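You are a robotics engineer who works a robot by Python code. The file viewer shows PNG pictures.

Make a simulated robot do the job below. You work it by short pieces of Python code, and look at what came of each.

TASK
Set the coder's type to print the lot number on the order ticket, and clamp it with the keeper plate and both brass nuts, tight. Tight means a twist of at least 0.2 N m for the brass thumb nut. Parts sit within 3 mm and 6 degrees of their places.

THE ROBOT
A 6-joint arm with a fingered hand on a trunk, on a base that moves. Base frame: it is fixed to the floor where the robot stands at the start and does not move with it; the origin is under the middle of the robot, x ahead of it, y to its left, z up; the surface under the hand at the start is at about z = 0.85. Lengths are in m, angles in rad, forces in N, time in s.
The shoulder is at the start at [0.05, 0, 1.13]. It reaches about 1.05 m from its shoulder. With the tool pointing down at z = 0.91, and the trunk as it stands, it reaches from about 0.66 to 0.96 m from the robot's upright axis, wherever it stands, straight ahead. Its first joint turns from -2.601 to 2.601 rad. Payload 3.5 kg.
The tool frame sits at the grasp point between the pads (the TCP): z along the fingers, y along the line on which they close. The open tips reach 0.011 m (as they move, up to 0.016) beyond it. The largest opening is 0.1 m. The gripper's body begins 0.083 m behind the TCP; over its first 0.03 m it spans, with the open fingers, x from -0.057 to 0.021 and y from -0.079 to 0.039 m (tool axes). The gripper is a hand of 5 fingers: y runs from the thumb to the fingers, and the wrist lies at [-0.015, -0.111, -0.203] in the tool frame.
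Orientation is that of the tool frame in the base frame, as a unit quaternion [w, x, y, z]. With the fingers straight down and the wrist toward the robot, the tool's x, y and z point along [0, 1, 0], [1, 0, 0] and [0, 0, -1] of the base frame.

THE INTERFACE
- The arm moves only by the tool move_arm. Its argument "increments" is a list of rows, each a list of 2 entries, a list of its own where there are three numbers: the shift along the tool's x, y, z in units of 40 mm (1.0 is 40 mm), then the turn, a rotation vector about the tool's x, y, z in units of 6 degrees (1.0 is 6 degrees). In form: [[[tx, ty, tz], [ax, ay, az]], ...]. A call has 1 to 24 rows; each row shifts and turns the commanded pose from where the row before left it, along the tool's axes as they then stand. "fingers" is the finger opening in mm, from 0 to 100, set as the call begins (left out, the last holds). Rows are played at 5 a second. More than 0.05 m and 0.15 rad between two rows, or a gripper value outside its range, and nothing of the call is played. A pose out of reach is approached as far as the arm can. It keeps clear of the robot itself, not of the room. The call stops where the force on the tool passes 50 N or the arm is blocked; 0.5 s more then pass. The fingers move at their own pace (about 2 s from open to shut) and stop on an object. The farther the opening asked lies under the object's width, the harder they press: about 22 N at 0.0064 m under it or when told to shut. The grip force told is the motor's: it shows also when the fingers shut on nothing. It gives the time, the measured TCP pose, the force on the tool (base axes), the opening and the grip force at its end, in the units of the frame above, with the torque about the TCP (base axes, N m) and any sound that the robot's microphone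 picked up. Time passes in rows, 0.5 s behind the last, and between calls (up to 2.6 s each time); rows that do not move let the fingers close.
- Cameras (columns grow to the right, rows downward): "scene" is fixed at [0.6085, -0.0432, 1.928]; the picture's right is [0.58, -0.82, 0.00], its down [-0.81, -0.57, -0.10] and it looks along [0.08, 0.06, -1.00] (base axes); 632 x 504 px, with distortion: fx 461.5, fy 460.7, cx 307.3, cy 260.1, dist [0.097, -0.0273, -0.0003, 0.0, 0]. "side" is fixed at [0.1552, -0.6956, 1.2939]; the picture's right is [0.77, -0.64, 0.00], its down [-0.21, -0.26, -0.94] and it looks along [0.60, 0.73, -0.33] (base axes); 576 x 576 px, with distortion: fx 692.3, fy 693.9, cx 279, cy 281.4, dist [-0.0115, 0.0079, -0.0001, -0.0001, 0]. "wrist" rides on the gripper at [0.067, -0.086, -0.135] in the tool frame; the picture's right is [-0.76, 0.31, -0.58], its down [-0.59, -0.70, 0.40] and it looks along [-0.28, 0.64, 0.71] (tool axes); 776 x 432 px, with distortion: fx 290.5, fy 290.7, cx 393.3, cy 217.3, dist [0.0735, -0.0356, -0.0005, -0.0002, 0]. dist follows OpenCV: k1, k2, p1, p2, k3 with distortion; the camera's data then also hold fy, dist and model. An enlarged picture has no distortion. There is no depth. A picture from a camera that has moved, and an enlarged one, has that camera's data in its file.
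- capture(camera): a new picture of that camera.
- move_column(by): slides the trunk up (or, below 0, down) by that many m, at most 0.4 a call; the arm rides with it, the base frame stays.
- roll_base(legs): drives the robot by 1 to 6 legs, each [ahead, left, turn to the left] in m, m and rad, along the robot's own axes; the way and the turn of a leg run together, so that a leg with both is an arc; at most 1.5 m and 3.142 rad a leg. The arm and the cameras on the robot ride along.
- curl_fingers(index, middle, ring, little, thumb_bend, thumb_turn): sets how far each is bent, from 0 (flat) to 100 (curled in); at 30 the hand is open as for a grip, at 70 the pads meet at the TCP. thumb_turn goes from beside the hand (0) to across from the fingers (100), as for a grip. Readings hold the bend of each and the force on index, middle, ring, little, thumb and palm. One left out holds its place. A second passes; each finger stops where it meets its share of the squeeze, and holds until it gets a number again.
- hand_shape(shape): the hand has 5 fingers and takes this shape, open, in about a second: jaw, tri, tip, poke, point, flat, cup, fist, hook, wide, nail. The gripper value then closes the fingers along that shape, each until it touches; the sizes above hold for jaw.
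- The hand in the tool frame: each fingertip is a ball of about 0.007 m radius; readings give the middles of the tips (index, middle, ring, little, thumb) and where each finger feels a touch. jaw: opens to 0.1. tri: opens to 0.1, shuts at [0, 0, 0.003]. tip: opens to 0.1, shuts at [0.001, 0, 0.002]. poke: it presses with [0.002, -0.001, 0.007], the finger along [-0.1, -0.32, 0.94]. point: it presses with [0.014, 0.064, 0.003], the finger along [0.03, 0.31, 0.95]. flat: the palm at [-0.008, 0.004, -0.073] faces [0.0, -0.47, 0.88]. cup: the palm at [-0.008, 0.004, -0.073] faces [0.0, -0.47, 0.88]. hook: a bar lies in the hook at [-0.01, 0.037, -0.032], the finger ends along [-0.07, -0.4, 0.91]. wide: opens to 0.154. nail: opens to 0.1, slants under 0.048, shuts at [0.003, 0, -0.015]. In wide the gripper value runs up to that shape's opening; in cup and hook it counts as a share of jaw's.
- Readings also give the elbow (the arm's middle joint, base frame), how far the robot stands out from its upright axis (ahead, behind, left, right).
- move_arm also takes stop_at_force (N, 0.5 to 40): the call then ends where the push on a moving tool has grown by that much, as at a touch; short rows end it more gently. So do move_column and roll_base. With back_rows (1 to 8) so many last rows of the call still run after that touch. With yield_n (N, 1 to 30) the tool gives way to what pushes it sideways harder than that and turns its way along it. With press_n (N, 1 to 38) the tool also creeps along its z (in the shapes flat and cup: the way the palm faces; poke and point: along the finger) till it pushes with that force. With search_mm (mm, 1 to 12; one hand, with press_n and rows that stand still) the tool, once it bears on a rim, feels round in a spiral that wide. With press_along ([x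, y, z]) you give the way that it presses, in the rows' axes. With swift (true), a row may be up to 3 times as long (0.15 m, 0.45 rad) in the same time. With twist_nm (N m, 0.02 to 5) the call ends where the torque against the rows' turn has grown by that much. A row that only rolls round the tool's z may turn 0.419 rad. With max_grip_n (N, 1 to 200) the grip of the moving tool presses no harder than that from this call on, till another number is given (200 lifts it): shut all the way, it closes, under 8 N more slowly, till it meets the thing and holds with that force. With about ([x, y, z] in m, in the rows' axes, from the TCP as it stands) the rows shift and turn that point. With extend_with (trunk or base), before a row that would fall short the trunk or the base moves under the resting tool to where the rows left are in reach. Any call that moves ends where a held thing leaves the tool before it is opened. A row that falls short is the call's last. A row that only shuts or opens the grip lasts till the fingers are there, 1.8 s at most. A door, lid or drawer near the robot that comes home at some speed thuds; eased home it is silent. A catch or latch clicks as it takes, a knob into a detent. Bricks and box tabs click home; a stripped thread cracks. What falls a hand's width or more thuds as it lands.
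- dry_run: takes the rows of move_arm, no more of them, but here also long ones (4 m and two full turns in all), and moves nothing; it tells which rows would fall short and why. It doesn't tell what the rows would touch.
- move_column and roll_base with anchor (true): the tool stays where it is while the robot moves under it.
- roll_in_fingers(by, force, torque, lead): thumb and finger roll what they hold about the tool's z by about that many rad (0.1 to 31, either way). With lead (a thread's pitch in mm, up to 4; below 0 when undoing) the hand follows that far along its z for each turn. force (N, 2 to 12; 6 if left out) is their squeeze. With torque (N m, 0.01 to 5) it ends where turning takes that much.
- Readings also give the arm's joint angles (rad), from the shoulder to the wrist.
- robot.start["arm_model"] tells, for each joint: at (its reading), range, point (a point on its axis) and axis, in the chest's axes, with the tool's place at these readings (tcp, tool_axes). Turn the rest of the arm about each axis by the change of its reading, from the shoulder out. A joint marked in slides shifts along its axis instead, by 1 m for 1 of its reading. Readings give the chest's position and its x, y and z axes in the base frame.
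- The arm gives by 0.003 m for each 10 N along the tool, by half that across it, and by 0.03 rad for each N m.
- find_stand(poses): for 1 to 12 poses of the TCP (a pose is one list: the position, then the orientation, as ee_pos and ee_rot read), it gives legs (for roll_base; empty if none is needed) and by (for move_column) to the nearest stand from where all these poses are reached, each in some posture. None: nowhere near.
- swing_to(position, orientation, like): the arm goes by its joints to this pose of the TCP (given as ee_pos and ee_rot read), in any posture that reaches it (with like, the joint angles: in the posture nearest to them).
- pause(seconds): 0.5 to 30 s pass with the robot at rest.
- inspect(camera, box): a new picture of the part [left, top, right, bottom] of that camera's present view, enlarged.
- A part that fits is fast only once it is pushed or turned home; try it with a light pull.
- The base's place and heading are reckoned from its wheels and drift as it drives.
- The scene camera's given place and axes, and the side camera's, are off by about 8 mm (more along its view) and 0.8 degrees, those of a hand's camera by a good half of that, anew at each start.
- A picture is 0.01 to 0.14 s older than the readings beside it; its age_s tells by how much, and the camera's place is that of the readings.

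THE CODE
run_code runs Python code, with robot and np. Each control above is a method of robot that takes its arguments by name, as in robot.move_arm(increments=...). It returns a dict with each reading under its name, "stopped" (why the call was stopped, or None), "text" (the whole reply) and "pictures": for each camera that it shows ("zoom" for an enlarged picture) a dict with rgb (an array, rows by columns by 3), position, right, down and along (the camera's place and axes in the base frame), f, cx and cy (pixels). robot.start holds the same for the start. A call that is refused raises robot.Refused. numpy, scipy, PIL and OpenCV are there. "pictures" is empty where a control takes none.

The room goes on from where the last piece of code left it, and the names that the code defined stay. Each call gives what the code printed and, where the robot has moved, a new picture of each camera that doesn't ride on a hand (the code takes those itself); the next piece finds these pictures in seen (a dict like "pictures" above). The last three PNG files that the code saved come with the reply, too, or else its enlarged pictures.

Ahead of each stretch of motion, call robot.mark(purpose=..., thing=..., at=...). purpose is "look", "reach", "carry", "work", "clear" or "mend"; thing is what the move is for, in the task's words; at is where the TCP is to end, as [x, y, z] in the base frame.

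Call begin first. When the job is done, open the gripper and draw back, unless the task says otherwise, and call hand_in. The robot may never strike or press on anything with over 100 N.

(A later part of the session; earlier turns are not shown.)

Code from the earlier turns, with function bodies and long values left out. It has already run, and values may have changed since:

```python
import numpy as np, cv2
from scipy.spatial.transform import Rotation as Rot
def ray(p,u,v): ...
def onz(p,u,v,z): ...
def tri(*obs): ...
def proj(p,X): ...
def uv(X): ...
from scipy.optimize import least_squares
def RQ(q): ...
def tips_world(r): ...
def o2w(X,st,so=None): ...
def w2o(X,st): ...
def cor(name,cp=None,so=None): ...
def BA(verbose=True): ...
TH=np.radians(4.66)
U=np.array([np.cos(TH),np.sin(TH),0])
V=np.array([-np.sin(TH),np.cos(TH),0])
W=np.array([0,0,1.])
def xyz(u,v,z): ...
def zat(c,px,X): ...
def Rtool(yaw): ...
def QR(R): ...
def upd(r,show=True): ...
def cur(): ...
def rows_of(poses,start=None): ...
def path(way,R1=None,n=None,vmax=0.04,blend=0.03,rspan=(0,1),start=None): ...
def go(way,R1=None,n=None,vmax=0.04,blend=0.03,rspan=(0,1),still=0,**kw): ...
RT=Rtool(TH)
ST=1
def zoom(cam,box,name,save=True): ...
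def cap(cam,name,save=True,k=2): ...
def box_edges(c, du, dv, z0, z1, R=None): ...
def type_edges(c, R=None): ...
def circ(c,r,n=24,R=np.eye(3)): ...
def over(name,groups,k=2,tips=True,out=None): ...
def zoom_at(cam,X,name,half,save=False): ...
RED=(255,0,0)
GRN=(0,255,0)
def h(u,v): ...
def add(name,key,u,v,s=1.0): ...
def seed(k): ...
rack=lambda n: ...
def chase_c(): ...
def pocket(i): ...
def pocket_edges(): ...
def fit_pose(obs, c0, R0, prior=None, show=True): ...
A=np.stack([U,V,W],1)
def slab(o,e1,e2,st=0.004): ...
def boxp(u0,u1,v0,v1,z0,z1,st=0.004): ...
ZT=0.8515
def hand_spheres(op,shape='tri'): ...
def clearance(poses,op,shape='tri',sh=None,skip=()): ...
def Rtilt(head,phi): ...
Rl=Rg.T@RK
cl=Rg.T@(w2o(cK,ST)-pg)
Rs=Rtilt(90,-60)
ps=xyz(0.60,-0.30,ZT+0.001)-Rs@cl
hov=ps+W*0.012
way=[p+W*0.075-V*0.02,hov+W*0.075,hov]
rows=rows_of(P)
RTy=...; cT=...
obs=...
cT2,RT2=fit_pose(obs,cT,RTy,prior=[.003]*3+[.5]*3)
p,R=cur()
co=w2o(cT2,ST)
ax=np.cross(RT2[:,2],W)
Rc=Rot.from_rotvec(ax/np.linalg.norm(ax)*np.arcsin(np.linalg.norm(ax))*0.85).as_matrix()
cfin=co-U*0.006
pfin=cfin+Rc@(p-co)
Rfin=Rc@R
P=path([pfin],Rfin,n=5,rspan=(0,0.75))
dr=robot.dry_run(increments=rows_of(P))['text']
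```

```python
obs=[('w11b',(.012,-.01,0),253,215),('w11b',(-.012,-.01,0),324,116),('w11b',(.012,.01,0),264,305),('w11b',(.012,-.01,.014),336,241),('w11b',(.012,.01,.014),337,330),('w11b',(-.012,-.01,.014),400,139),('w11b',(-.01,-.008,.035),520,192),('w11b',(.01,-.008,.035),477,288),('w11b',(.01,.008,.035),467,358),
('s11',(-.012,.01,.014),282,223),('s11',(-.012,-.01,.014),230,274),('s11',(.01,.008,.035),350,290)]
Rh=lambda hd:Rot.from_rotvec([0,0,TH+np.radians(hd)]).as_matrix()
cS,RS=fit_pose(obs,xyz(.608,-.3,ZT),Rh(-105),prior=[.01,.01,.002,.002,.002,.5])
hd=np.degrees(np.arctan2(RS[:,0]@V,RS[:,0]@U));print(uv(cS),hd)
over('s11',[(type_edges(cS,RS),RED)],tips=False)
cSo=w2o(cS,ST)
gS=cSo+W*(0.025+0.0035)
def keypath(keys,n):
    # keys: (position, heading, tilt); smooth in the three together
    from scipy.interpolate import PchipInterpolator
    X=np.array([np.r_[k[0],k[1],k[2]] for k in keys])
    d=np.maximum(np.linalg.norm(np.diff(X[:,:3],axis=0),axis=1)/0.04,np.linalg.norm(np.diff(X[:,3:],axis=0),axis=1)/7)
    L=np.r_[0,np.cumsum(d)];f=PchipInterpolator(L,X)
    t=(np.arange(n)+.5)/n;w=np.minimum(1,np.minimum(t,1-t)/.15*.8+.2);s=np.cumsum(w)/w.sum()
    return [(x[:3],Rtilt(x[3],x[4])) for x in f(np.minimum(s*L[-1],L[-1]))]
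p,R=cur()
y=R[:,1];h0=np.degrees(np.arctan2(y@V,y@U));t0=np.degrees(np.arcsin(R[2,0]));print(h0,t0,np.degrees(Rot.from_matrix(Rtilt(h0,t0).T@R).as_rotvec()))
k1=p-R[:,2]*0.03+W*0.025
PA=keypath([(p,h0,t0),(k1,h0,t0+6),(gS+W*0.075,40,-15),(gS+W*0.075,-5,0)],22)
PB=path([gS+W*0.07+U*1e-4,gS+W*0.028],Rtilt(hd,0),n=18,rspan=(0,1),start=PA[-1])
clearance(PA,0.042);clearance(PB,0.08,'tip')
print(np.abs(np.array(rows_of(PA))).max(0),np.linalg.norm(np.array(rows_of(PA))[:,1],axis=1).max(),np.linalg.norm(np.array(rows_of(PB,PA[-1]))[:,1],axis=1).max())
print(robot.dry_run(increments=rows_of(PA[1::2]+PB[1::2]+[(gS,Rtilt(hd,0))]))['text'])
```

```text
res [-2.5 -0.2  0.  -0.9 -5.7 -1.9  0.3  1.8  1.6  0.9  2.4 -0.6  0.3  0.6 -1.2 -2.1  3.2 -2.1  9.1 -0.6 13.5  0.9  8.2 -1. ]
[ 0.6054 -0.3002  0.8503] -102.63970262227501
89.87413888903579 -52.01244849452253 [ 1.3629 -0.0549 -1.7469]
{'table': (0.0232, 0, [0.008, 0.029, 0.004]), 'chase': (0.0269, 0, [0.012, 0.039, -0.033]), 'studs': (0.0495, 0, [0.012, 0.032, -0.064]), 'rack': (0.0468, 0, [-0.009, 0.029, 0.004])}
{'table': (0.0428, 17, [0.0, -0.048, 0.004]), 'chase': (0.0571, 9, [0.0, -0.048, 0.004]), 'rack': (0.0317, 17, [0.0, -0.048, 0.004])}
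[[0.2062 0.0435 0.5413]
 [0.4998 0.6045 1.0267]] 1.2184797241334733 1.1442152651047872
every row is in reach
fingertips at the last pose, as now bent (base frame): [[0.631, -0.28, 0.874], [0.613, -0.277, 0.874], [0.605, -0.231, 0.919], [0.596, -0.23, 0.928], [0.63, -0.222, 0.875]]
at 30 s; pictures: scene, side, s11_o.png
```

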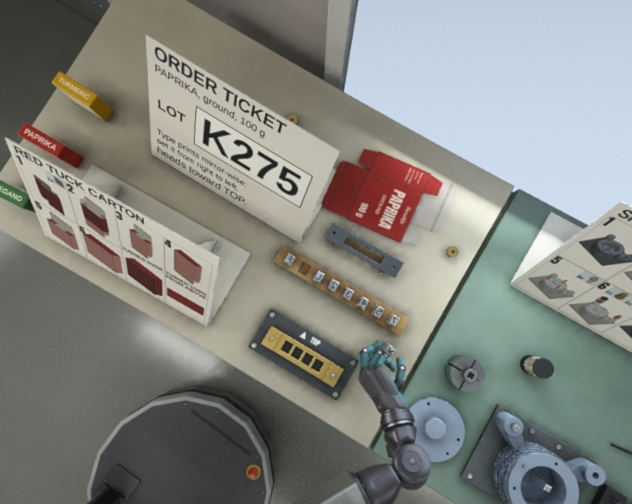

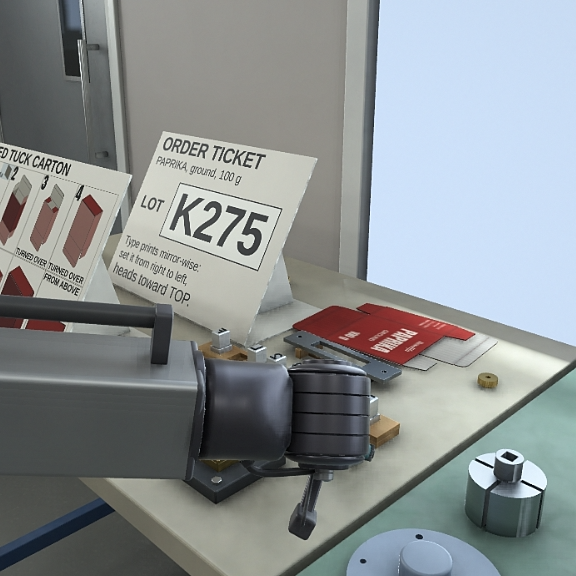

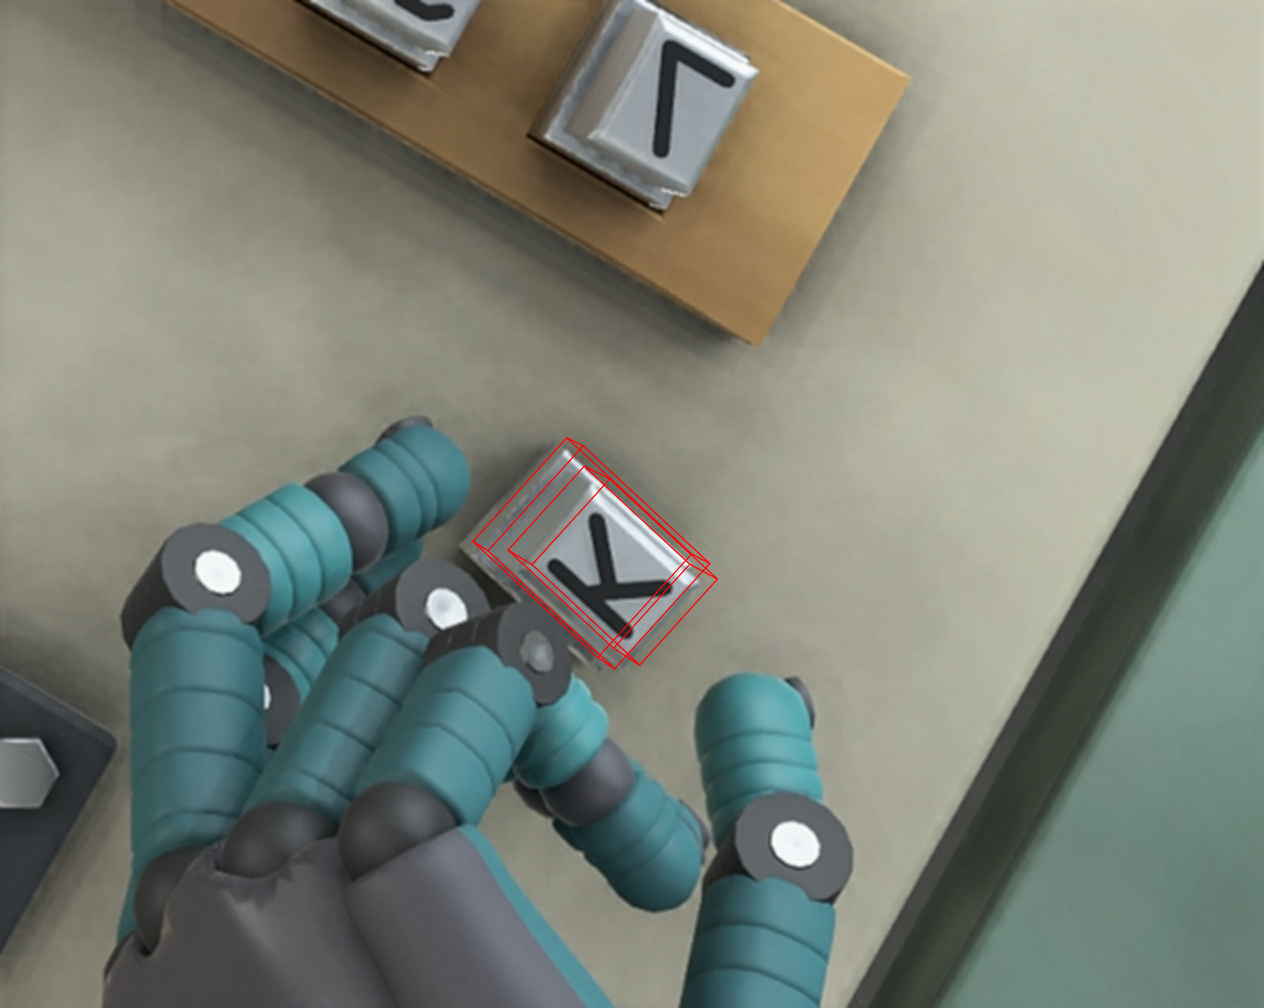

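```python
gS=gS-U*0.002+V*0.001
robot.mark(purpose='mend',thing='type K',at=list(map(float,gS)))
r=upd(robot.move_arm(increments=rows_of(PA)))
r=upd(robot.hand_shape(shape='tip'))
r=go([gS+W*0.065,gS+W*0.026],Rtilt(hd,0),n=18,fingers=36,max_grip_n=5)
print(r['fingertips'],r['joint angles'])
cS=o2w(gS,ST);cS[2]=ZT
cap('wrist','wcur',save=False)
zoom_at('wrist',cS+W*.025,'w12a',100)
zoom_at('side',cS+W*.035,'d12a',52)
zoom_at('scene',cS+W*.02,'s12a',40)
g=[(type_edges(cS,RS),RED)]
over('w12a',g);over('d12a',g)
```

```text
t 34.9 stop None | pos [ 0.627  -0.2502  0.953 ] uv [ 0.6046 -0.3003  0.953 ] rot err [-0.16 -0.17 -4.98] | F [-0.1, -1.3, -0.2] M [0.0, 0.01, -0.02] open 0.0425 grip 0.1 ff [0.0, 0.1, 0.0, 0.0, 0.0, 0.0]
t 35.8 stop None | pos [ 0.627  -0.2503  0.953 ] uv [ 0.6046 -0.3004  0.953 ] rot err [-0.16 -0.17 -4.98] | F [-0.5, 0.4, 0.3] M [-0.01, 0.0, 0.0] open 0.0992 grip 0.0 ff [0.1, 0.0, 0.0, 0.0, 0.0, 0.0]
t 39.8 stop None | pos [ 0.6237 -0.251   0.9064] uv [ 0.6012 -0.3008  0.9064] rot err [  -0.19    0.18 -102.57] | F [-0.6, -0.4, 0.0] M [-0.01, 0.01, -0.01] open 0.0365 grip 0.0 ff [0.0, 0.0, 0.0, 0.1, 0.0, 0.0]
[[-0.0002, 0.0253, 0.0038], [-0.0095, -0.0115, -0.0322], [-0.0244, -0.0175, -0.0407], [-0.0329, -0.0163, -0.0488], [0.0008, -0.0254, 0.0029]] [0.119, 1.541, 0.0, 0.262, -0.648, -1.56, 1.602]
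at 40 s; pictures: scene, side, w12a_o.png, d12a_o.png
```

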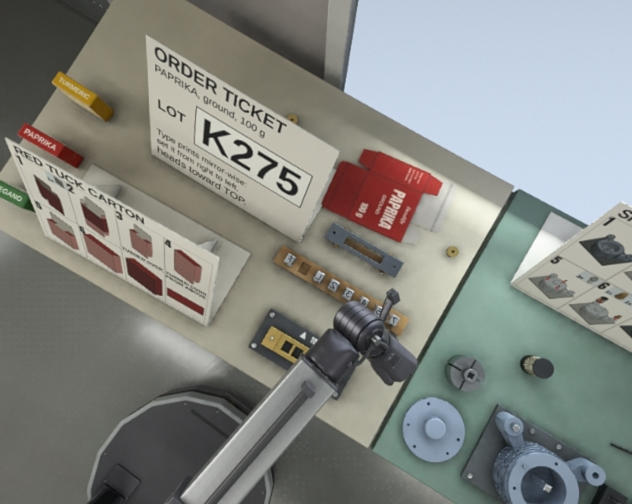

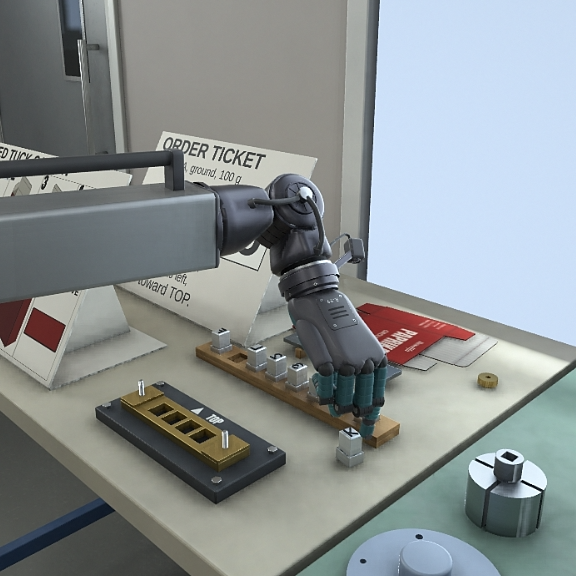

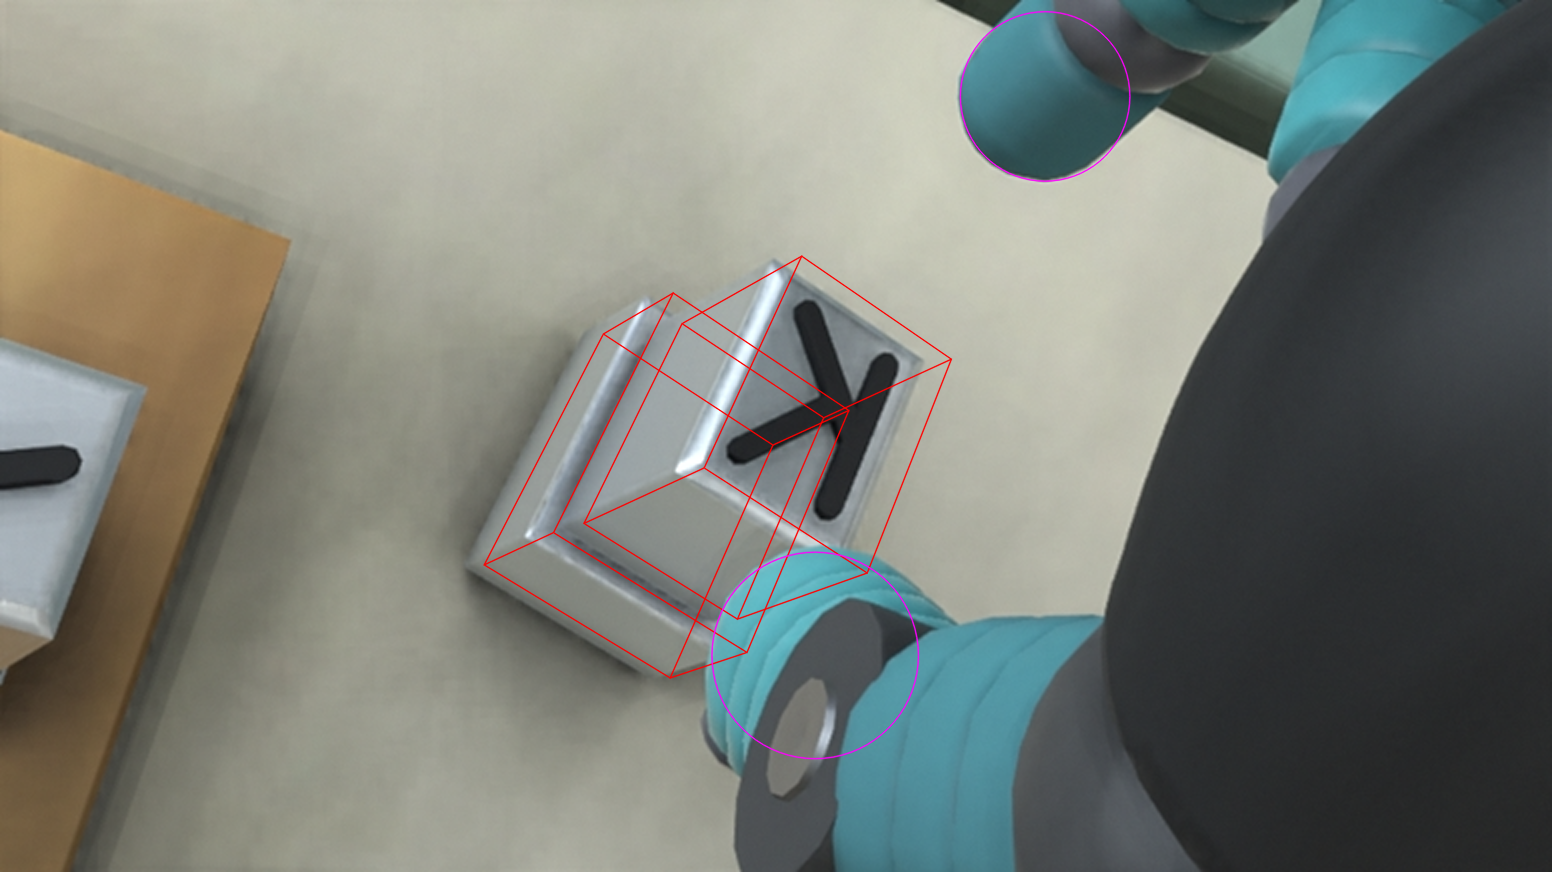

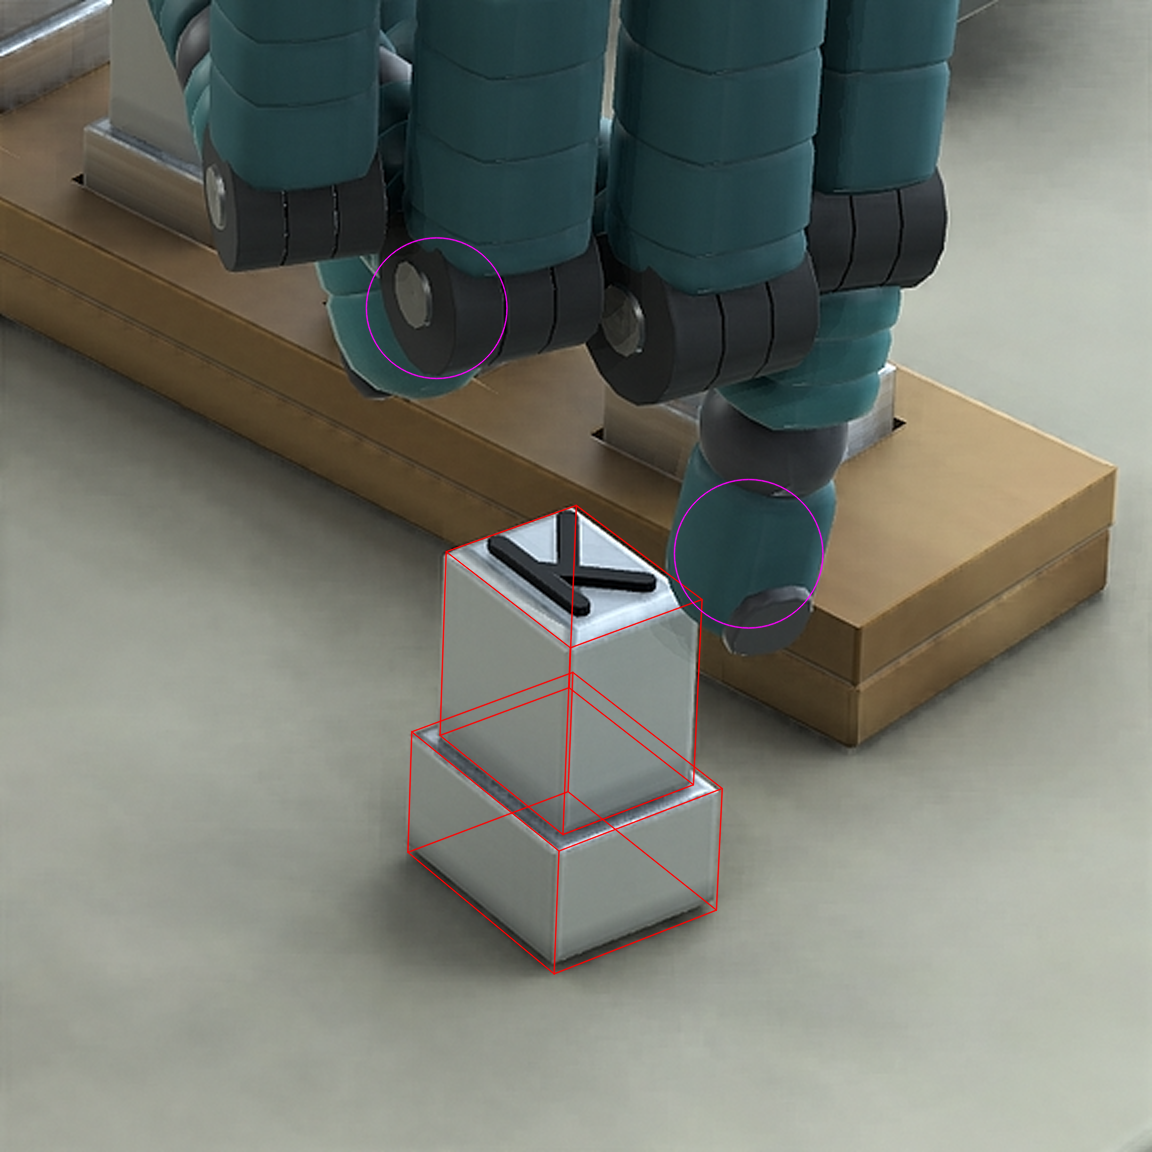

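```python
p,R=cur()
gS2=gS+R[:,0]*0.0019-R[:,1]*0.0022
r=go([gS2],Rtilt(hd,0),n=4)
r=upd(robot.move_arm(increments=[[[0,0,0],[0,0,0]]]*2,fingers=0,max_grip_n=5))
print(r['fingertips'],r.get('touch'))
cap('wrist','wcur',save=False)
zoom_at('wrist',cS+W*.02,'w13a',100)
zoom_at('side',cS+W*.03,'d13a',52)
over('w13a',g);over('d13a',g)
```

```text
t 41.1 stop None | pos [ 0.6271 -0.2473  0.8776] uv [ 0.6049 -0.2974  0.8776] rot err [   0.27    0.1  -102.46] | F [0.6, -0.3, -0.3] M [0.01, 0.01, -0.01] open 0.0365 grip 0.1 ff [0.1, 0.0, 0.0, 0.0, 0.0, 0.0]
t 42.8 stop None | pos [ 0.627  -0.2474  0.8779] uv [ 0.6048 -0.2975  0.8779] rot err [   0.27    0.1  -102.46] | F [-0.5, 0.0, 0.9] M [0.01, 0.0, 0.0] open 0.0147 grip 4.7 ff [4.5, 0.0, 0.0, 0.0, 4.3, 0.0]
[[0.0006, 0.0154, 0.0027], [-0.0078, -0.0152, -0.0409], [-0.0232, -0.0186, -0.0478], [-0.0314, -0.0177, -0.0576], [-0.0002, -0.0159, 0.0021]] [[0.0004, 0.0101, 0.003], None, None, None, [0.0003, -0.0106, 0.0028]]
at 43 s; pictures: scene, side, w13a_o.png, d13a_o.png
```

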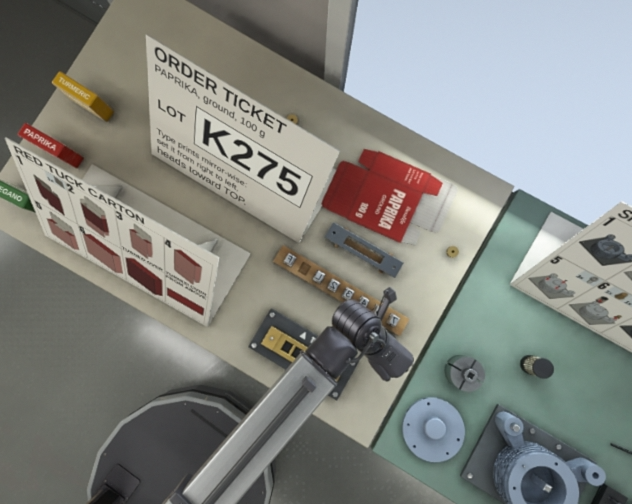

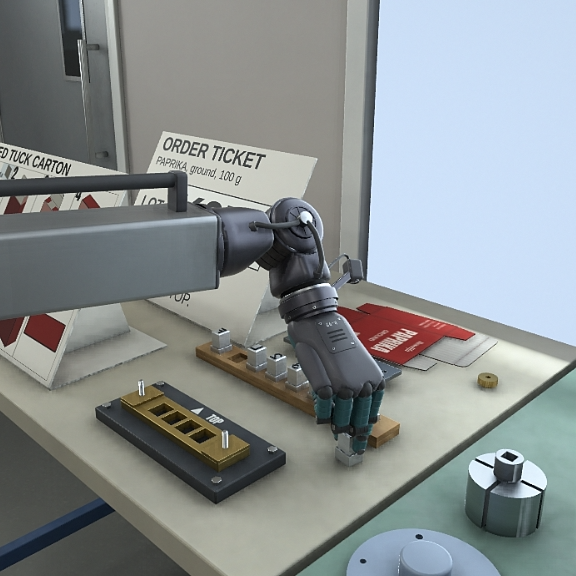

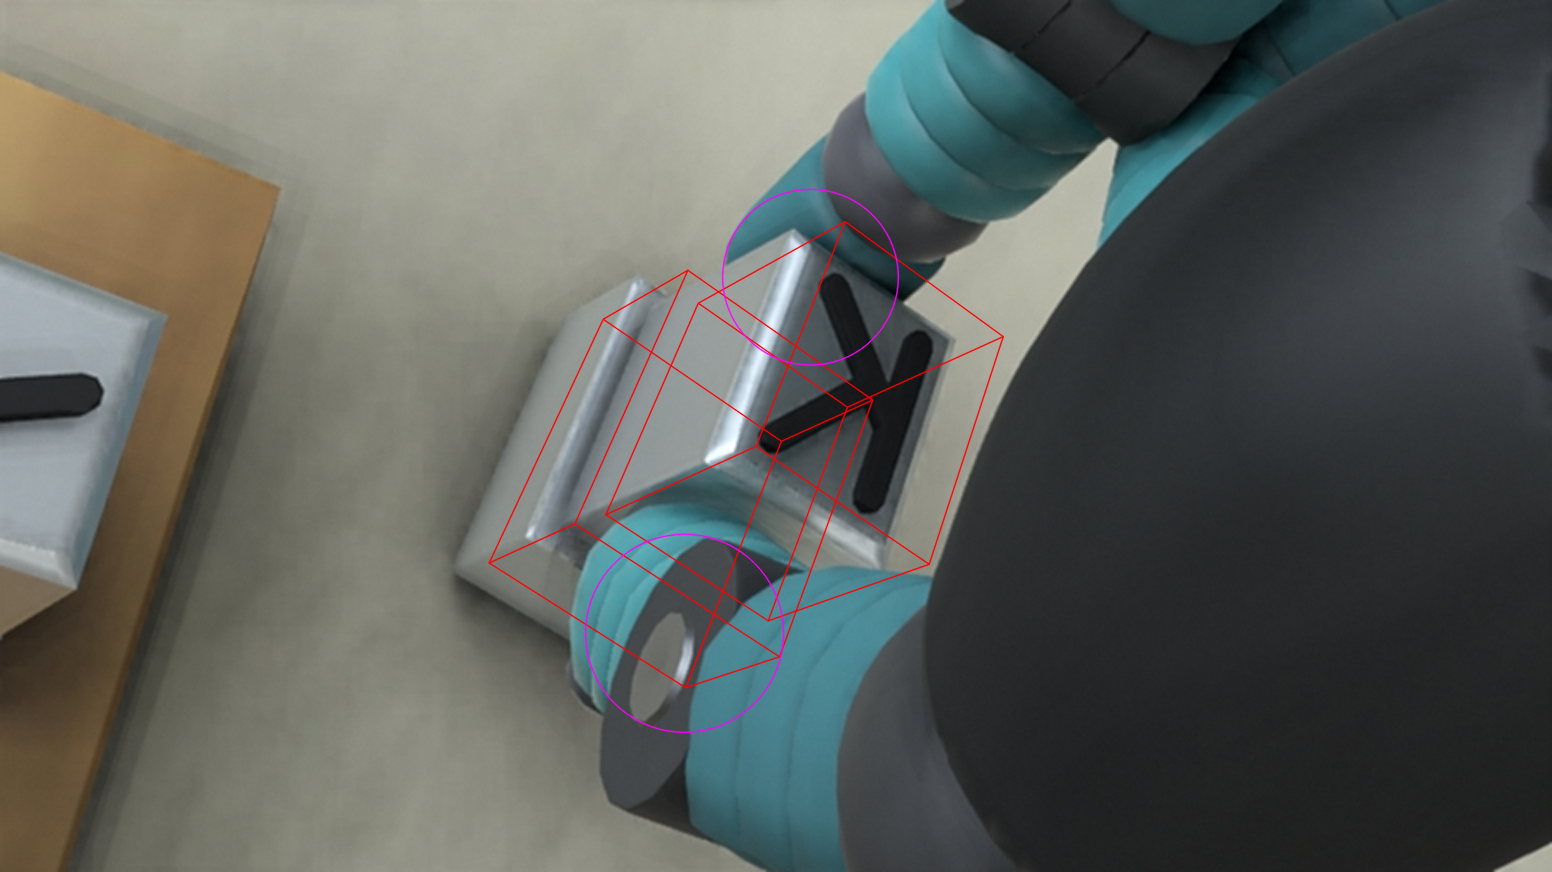

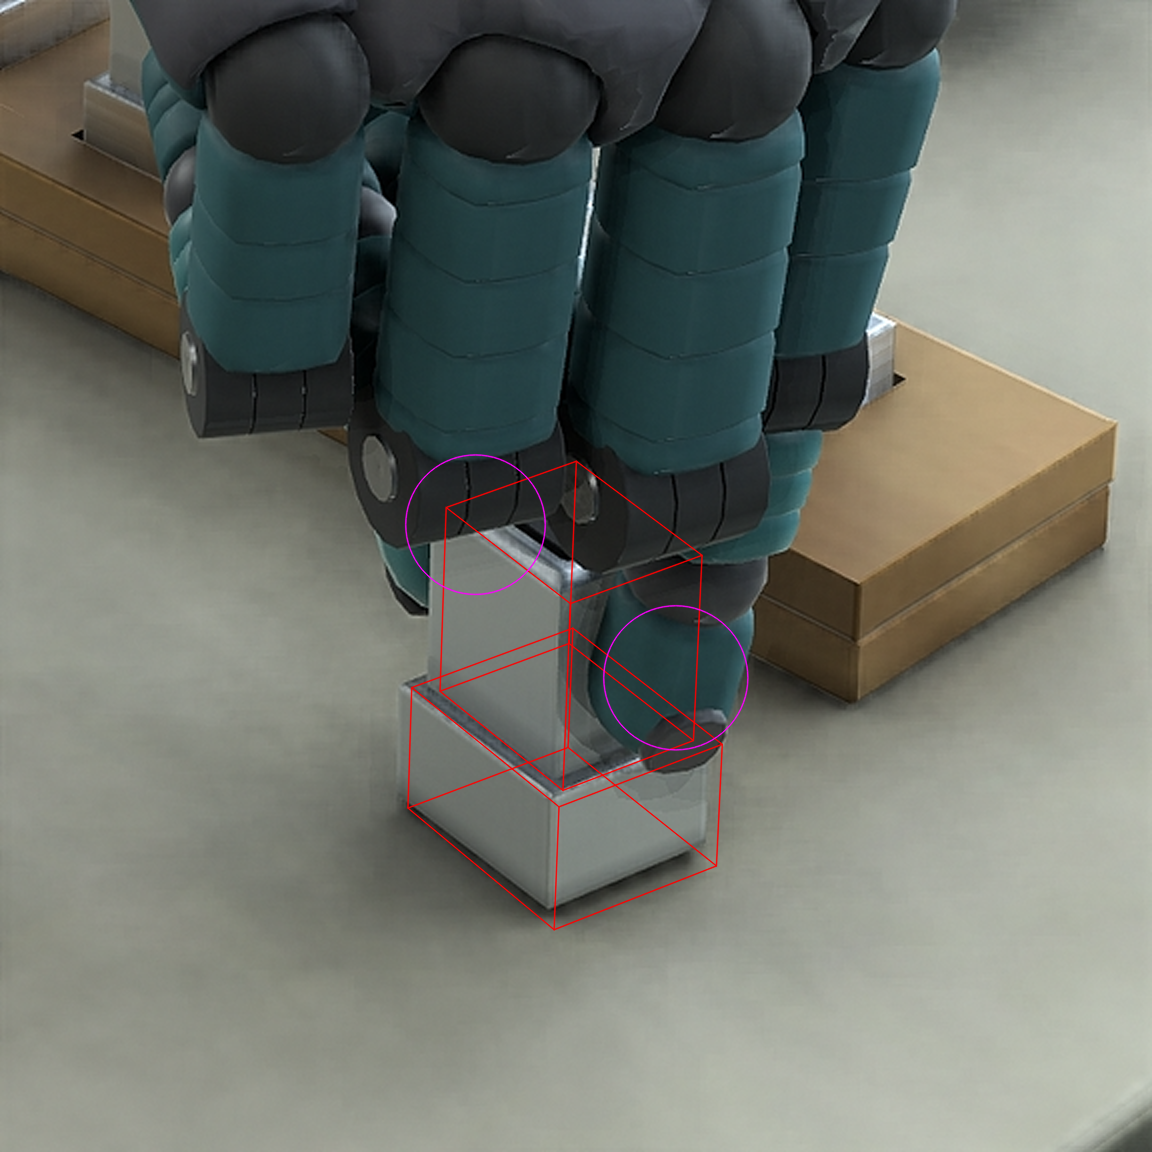

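```python
p,R=cur()
tgt=w2o(pocket(0),ST); tgt[2]=0.8675+0.0275
robot.mark(purpose='carry',thing='type K',at=list(map(float,tgt)))
r=go([p+W*0.012],n=3)
print(r['fingertips'],r.get('touch'))
tc=r.get('touch')
ok=tc and tc[0] and tc[4] and abs(tc[0][2]-tc[4][2])<0.003 and abs(tc[0][0]-tc[4][0])<0.003
if ok:
    p,R=cur();hov=tgt+W*0.016
    r=go([p+W*0.03+V*0.01,xyz(0.56,-0.195,0.928),hov+W*0.016,hov],RT,n=20,blend=0.03,rspan=(0,0.88))
    print(r['fingertips'],r.get('touch'))
    cap('wrist','wcur',save=False)
    zoom_at('wrist',pocket(0)+[0,0,0.018],'w14a',90)
    zoom_at('side',pocket(0)+[0,0,0.018],'d14a',48)
    p,R=cur();cT=o2w(p+R[:,2]*0.0275,ST)
    g=[(pocket_edges(),GRN),(type_edges(cT),RED)]
    over('w14a',g,tips=False);over('d14a',g,tips=False)
```

```text
t 44.0 stop None | pos [ 0.6237 -0.2489  0.8906] uv [ 0.6014 -0.2987  0.8906] rot err [   0.27    0.1  -102.46] | F [-1.4, -0.6, -0.1] M [0.02, 0.01, 0.01] open 0.0146 grip 5.7 ff [4.3, 0.1, 0.1, 0.1, 4.3, 0.0]
[[0.0006, 0.0154, 0.0027], [-0.008, -0.0157, -0.0463], [-0.0232, -0.0185, -0.0529], [-0.0322, -0.0168, -0.0605], [-0.0002, -0.0159, 0.0021]] [[0.0013, 0.01, 0.0026], None, None, None, [-0.0001, -0.0107, 0.0026]]
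t 48.5 stop None | pos [ 0.508  -0.1398  0.909 ] uv [ 0.495  -0.1806  0.909 ] rot err [ 0.01 -0.16 -0.36] | F [-0.3, 0.6, -0.5] M [0.02, -0.01, 0.0] open 0.0151 grip 5.3 ff [4.5, 0.1, 0.0, 0.1, 4.6, 0.0]
[[0.0006, 0.0154, 0.0027], [-0.008, -0.0157, -0.0463], [-0.0232, -0.0185, -0.0529], [-0.0322, -0.0168, -0.0605], [0.0011, -0.016, 0.004]] [[0.001, 0.0097, 0.0032], None, None, None, [0.0007, -0.0095, 0.0026]]
at 48 s; pictures: scene, side, w14a_o.png, d14a_o.png
```

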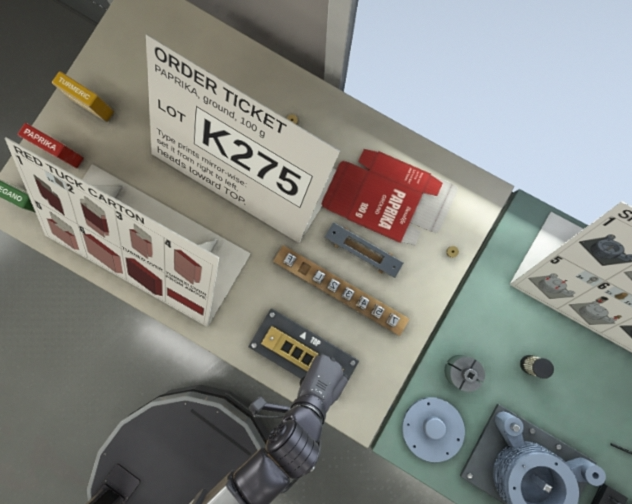

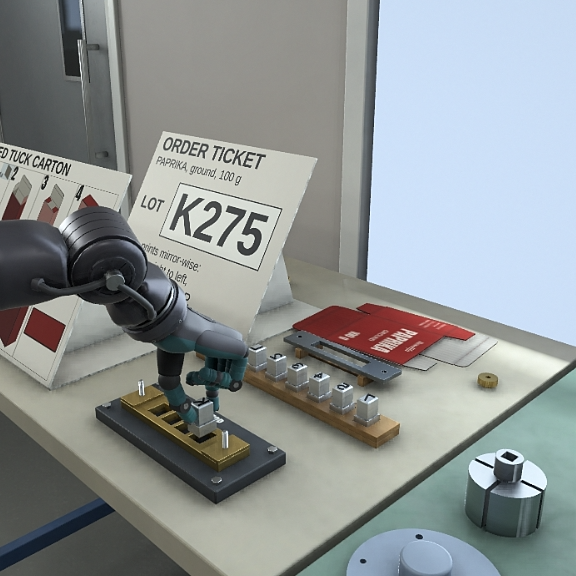

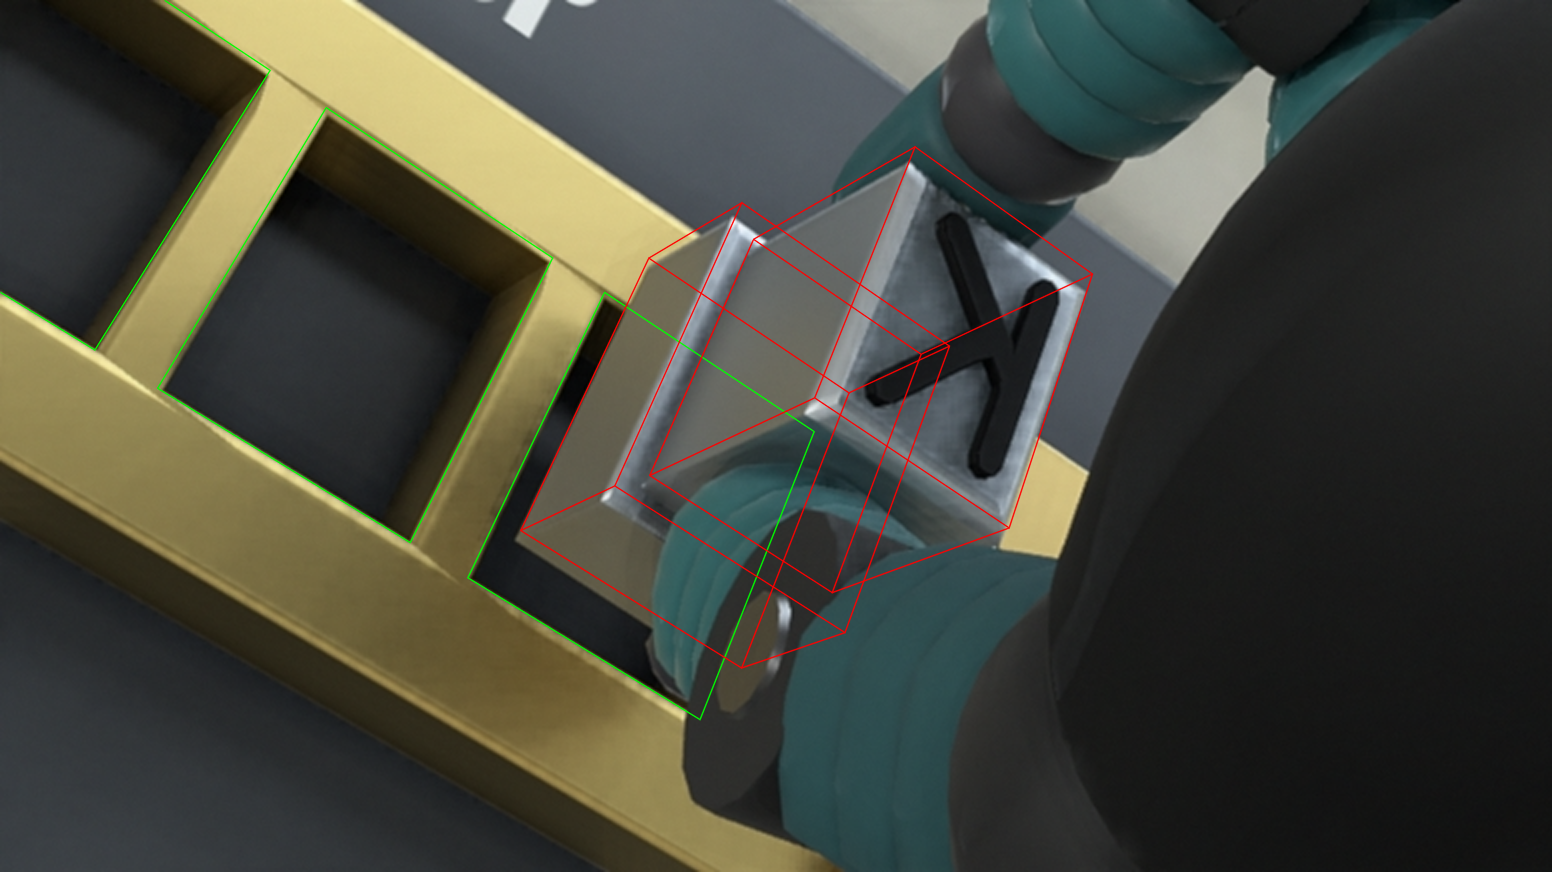

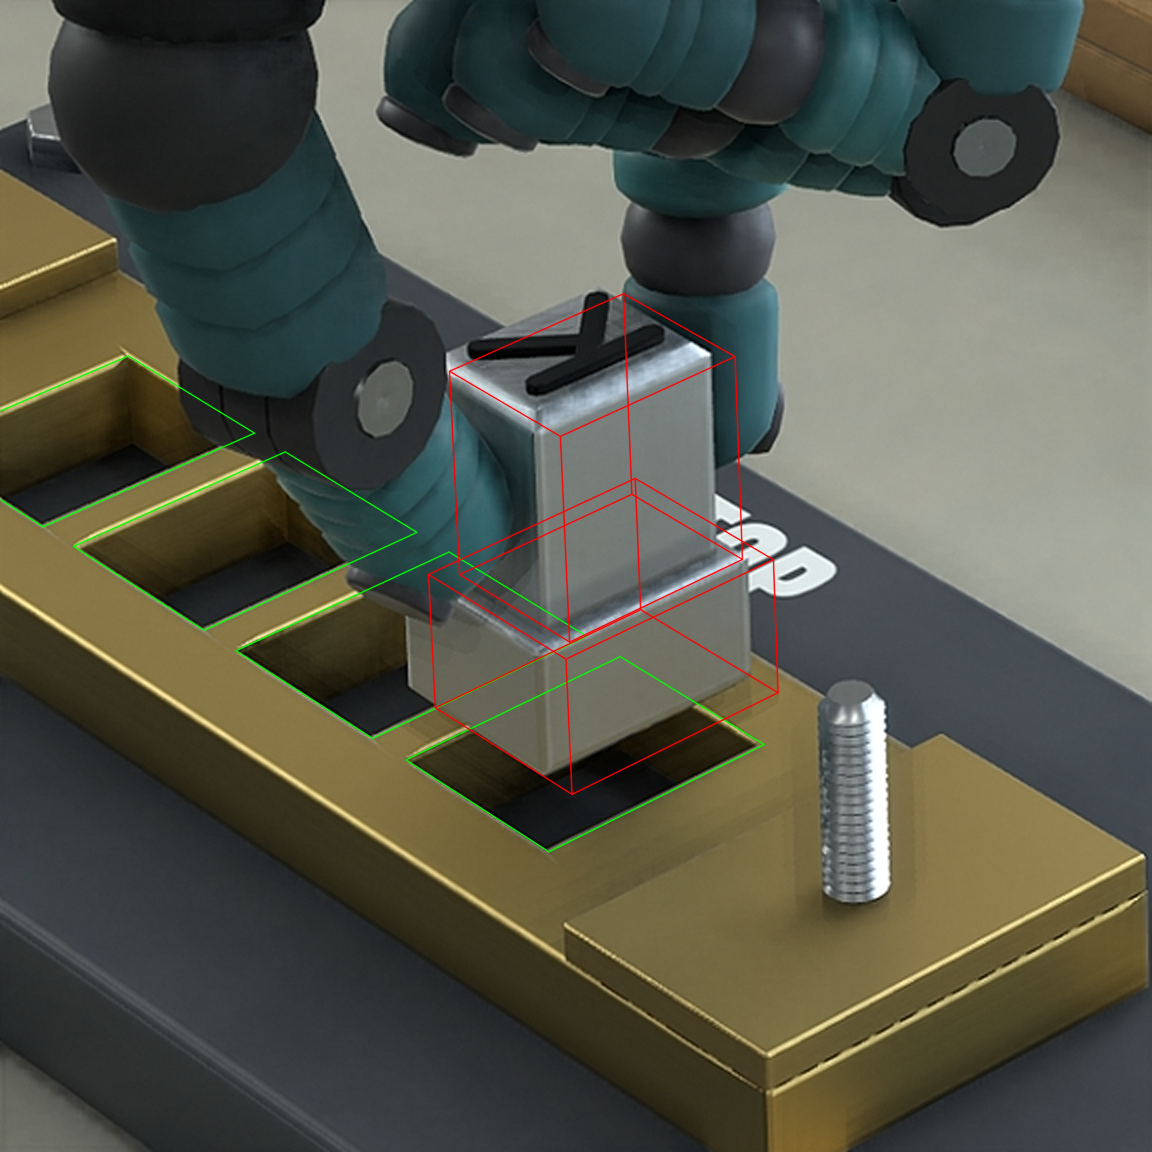

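```python
def pc(i,a,b): return pocket(i)+U*0.0125*a+V*0.0105*b   # a=+1 far, b=+1 left
def register(name,obs,prior=(.002,.002,.002,.004,.004,.004)):
    # small rigid fix of a picture's camera, so that known world points fit
    c=cor(name);R0=np.stack([c['right'],c['down'],c['along']],1);X0=np.mean([o[0] for o in obs],0)
    def cam(x):
        Q=Rot.from_rotvec(x[3:]).as_matrix();q=dict(c);R=Q@R0
        q.update(position=X0+Q@(c['position']-X0)+x[:3],right=R[:,0],down=R[:,1],along=R[:,2]);return q
    f=lambda x:np.r_[np.concatenate([proj(cam(x),o[0])[0]-[o[1],o[2]] for o in obs]),x/np.array(prior)]
    s=least_squares(f,np.zeros(6),x_scale=.001);print(name,'fix',s.x,'res',s.fun[:-6].round(1));REG[name]=cam(s.x)
REG={}
_cor=cor
def cor(name,cp=None,so=None): return REG[name] if (name in REG and cp is None) else _cor(name,cp,so)
register('w14a',[(pc(1,1,1),*h(329,113)),(pc(1,1,-1),*h(551,259)),(pc(1,-1,1),*h(162,390)),(pc(1,-1,-1),*h(411,543)),(pc(2,1,-1),*h(270,73)),(pc(2,-1,-1),*h(95,349)),(pc(0,1,1),*h(606,296)),(pc(0,-1,1),*h(470,578))])
register('d14a',[(pc(0,-1,1),*h(408,761)),(pc(0,-1,-1),*h(549,852)),(pc(0,1,-1),*h(761,745)),(pc(1,-1,1),*h(239,651)),(pc(1,-1,-1),*h(373,738)),(pc(2,-1,1),*h(79,546)),(pc(2,-1,-1),*h(205,629))],prior=(.001,.001,.001,.001,.001,.001))
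FA,FB,BA_,BB=.0118,.0098,.0098,.0078   # corners as seen, less the bevel
def tobs(name,d):
    L={'b':(FA,FB,0.0002),'s':(FA,FB,.0138),'t':(BA_,BB,.0347)};o=[]
    for k,px in d.items():
        a,b,z=L[k[0]];o.append((name,(a*(1 if k[1]=='f' else -1),b*(1 if k[2]=='l' else -1),z),*h(*px)))
    return o
def report(c,R,i):
    e=c-pocket(i);rv=np.degrees(A.T@Rot.from_matrix(R@A.T).as_rotvec())
    print('foot minus pocket rim (u,v,z) mm',(1000*A.T@e).round(2),'turn about u,v,z deg',rv.round(2))
obs=tobs('w14a',dict(bnl=(514,540),sfl=(733,214),snl=(600,497),tfl=(910,160),tnl=(804,412),tfr=(1087,291)))+tobs('d14a',dict(bnl=(408,684),bnr=(547,774),bfr=(751,680),snr=(542,652),sfr=(749,556),tnr=(536,420),tfr=(711,350)))
cT,RTy=fit_pose(obs,cT,A);report(cT,RTy,0)
g=[(pocket_edges(),GRN),(type_edges(cT,RTy),RED)]
over('w14a',g,tips=False);over('d14a',g,tips=False)
```

```text
w14a fix [-0.0003  0.0003  0.0008  0.001  -0.0015  0.0009] res [-0.7 -1.3  1.   0.5 -1.  -0.2  0.1  0.1  0.9  0.1  1.2  1.2 -0.7 -0.8 -0.7  0.2]
d14a fix [-0.0005 -0.0005  0.0005 -0.0001 -0.      0.0006] res [-0.5 -0.6  0.5 -0.1  2.  -0.1 -0.8 -0.2  0.4  0.2 -1.9  0.2  0.3  0.6]
res [-1.1 -0.6  0.7  0.8  2.6 -0.5 -0.   1.1  2.2 -1.1 -2.  -0.8  2.6  3.6 -0.9  2.2 -0.5 -0.1 -0.9 -2.3 -1.3 -2.5  0.2  3.2 -0.8 -0.4]
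foot minus pocket rim (u,v,z) mm [0.62 1.05 6.12] turn about u,v,z deg [ 0.58  0.04 -0.51]
at 48 s; pictures: w14a_o.png, d14a_o.png
```

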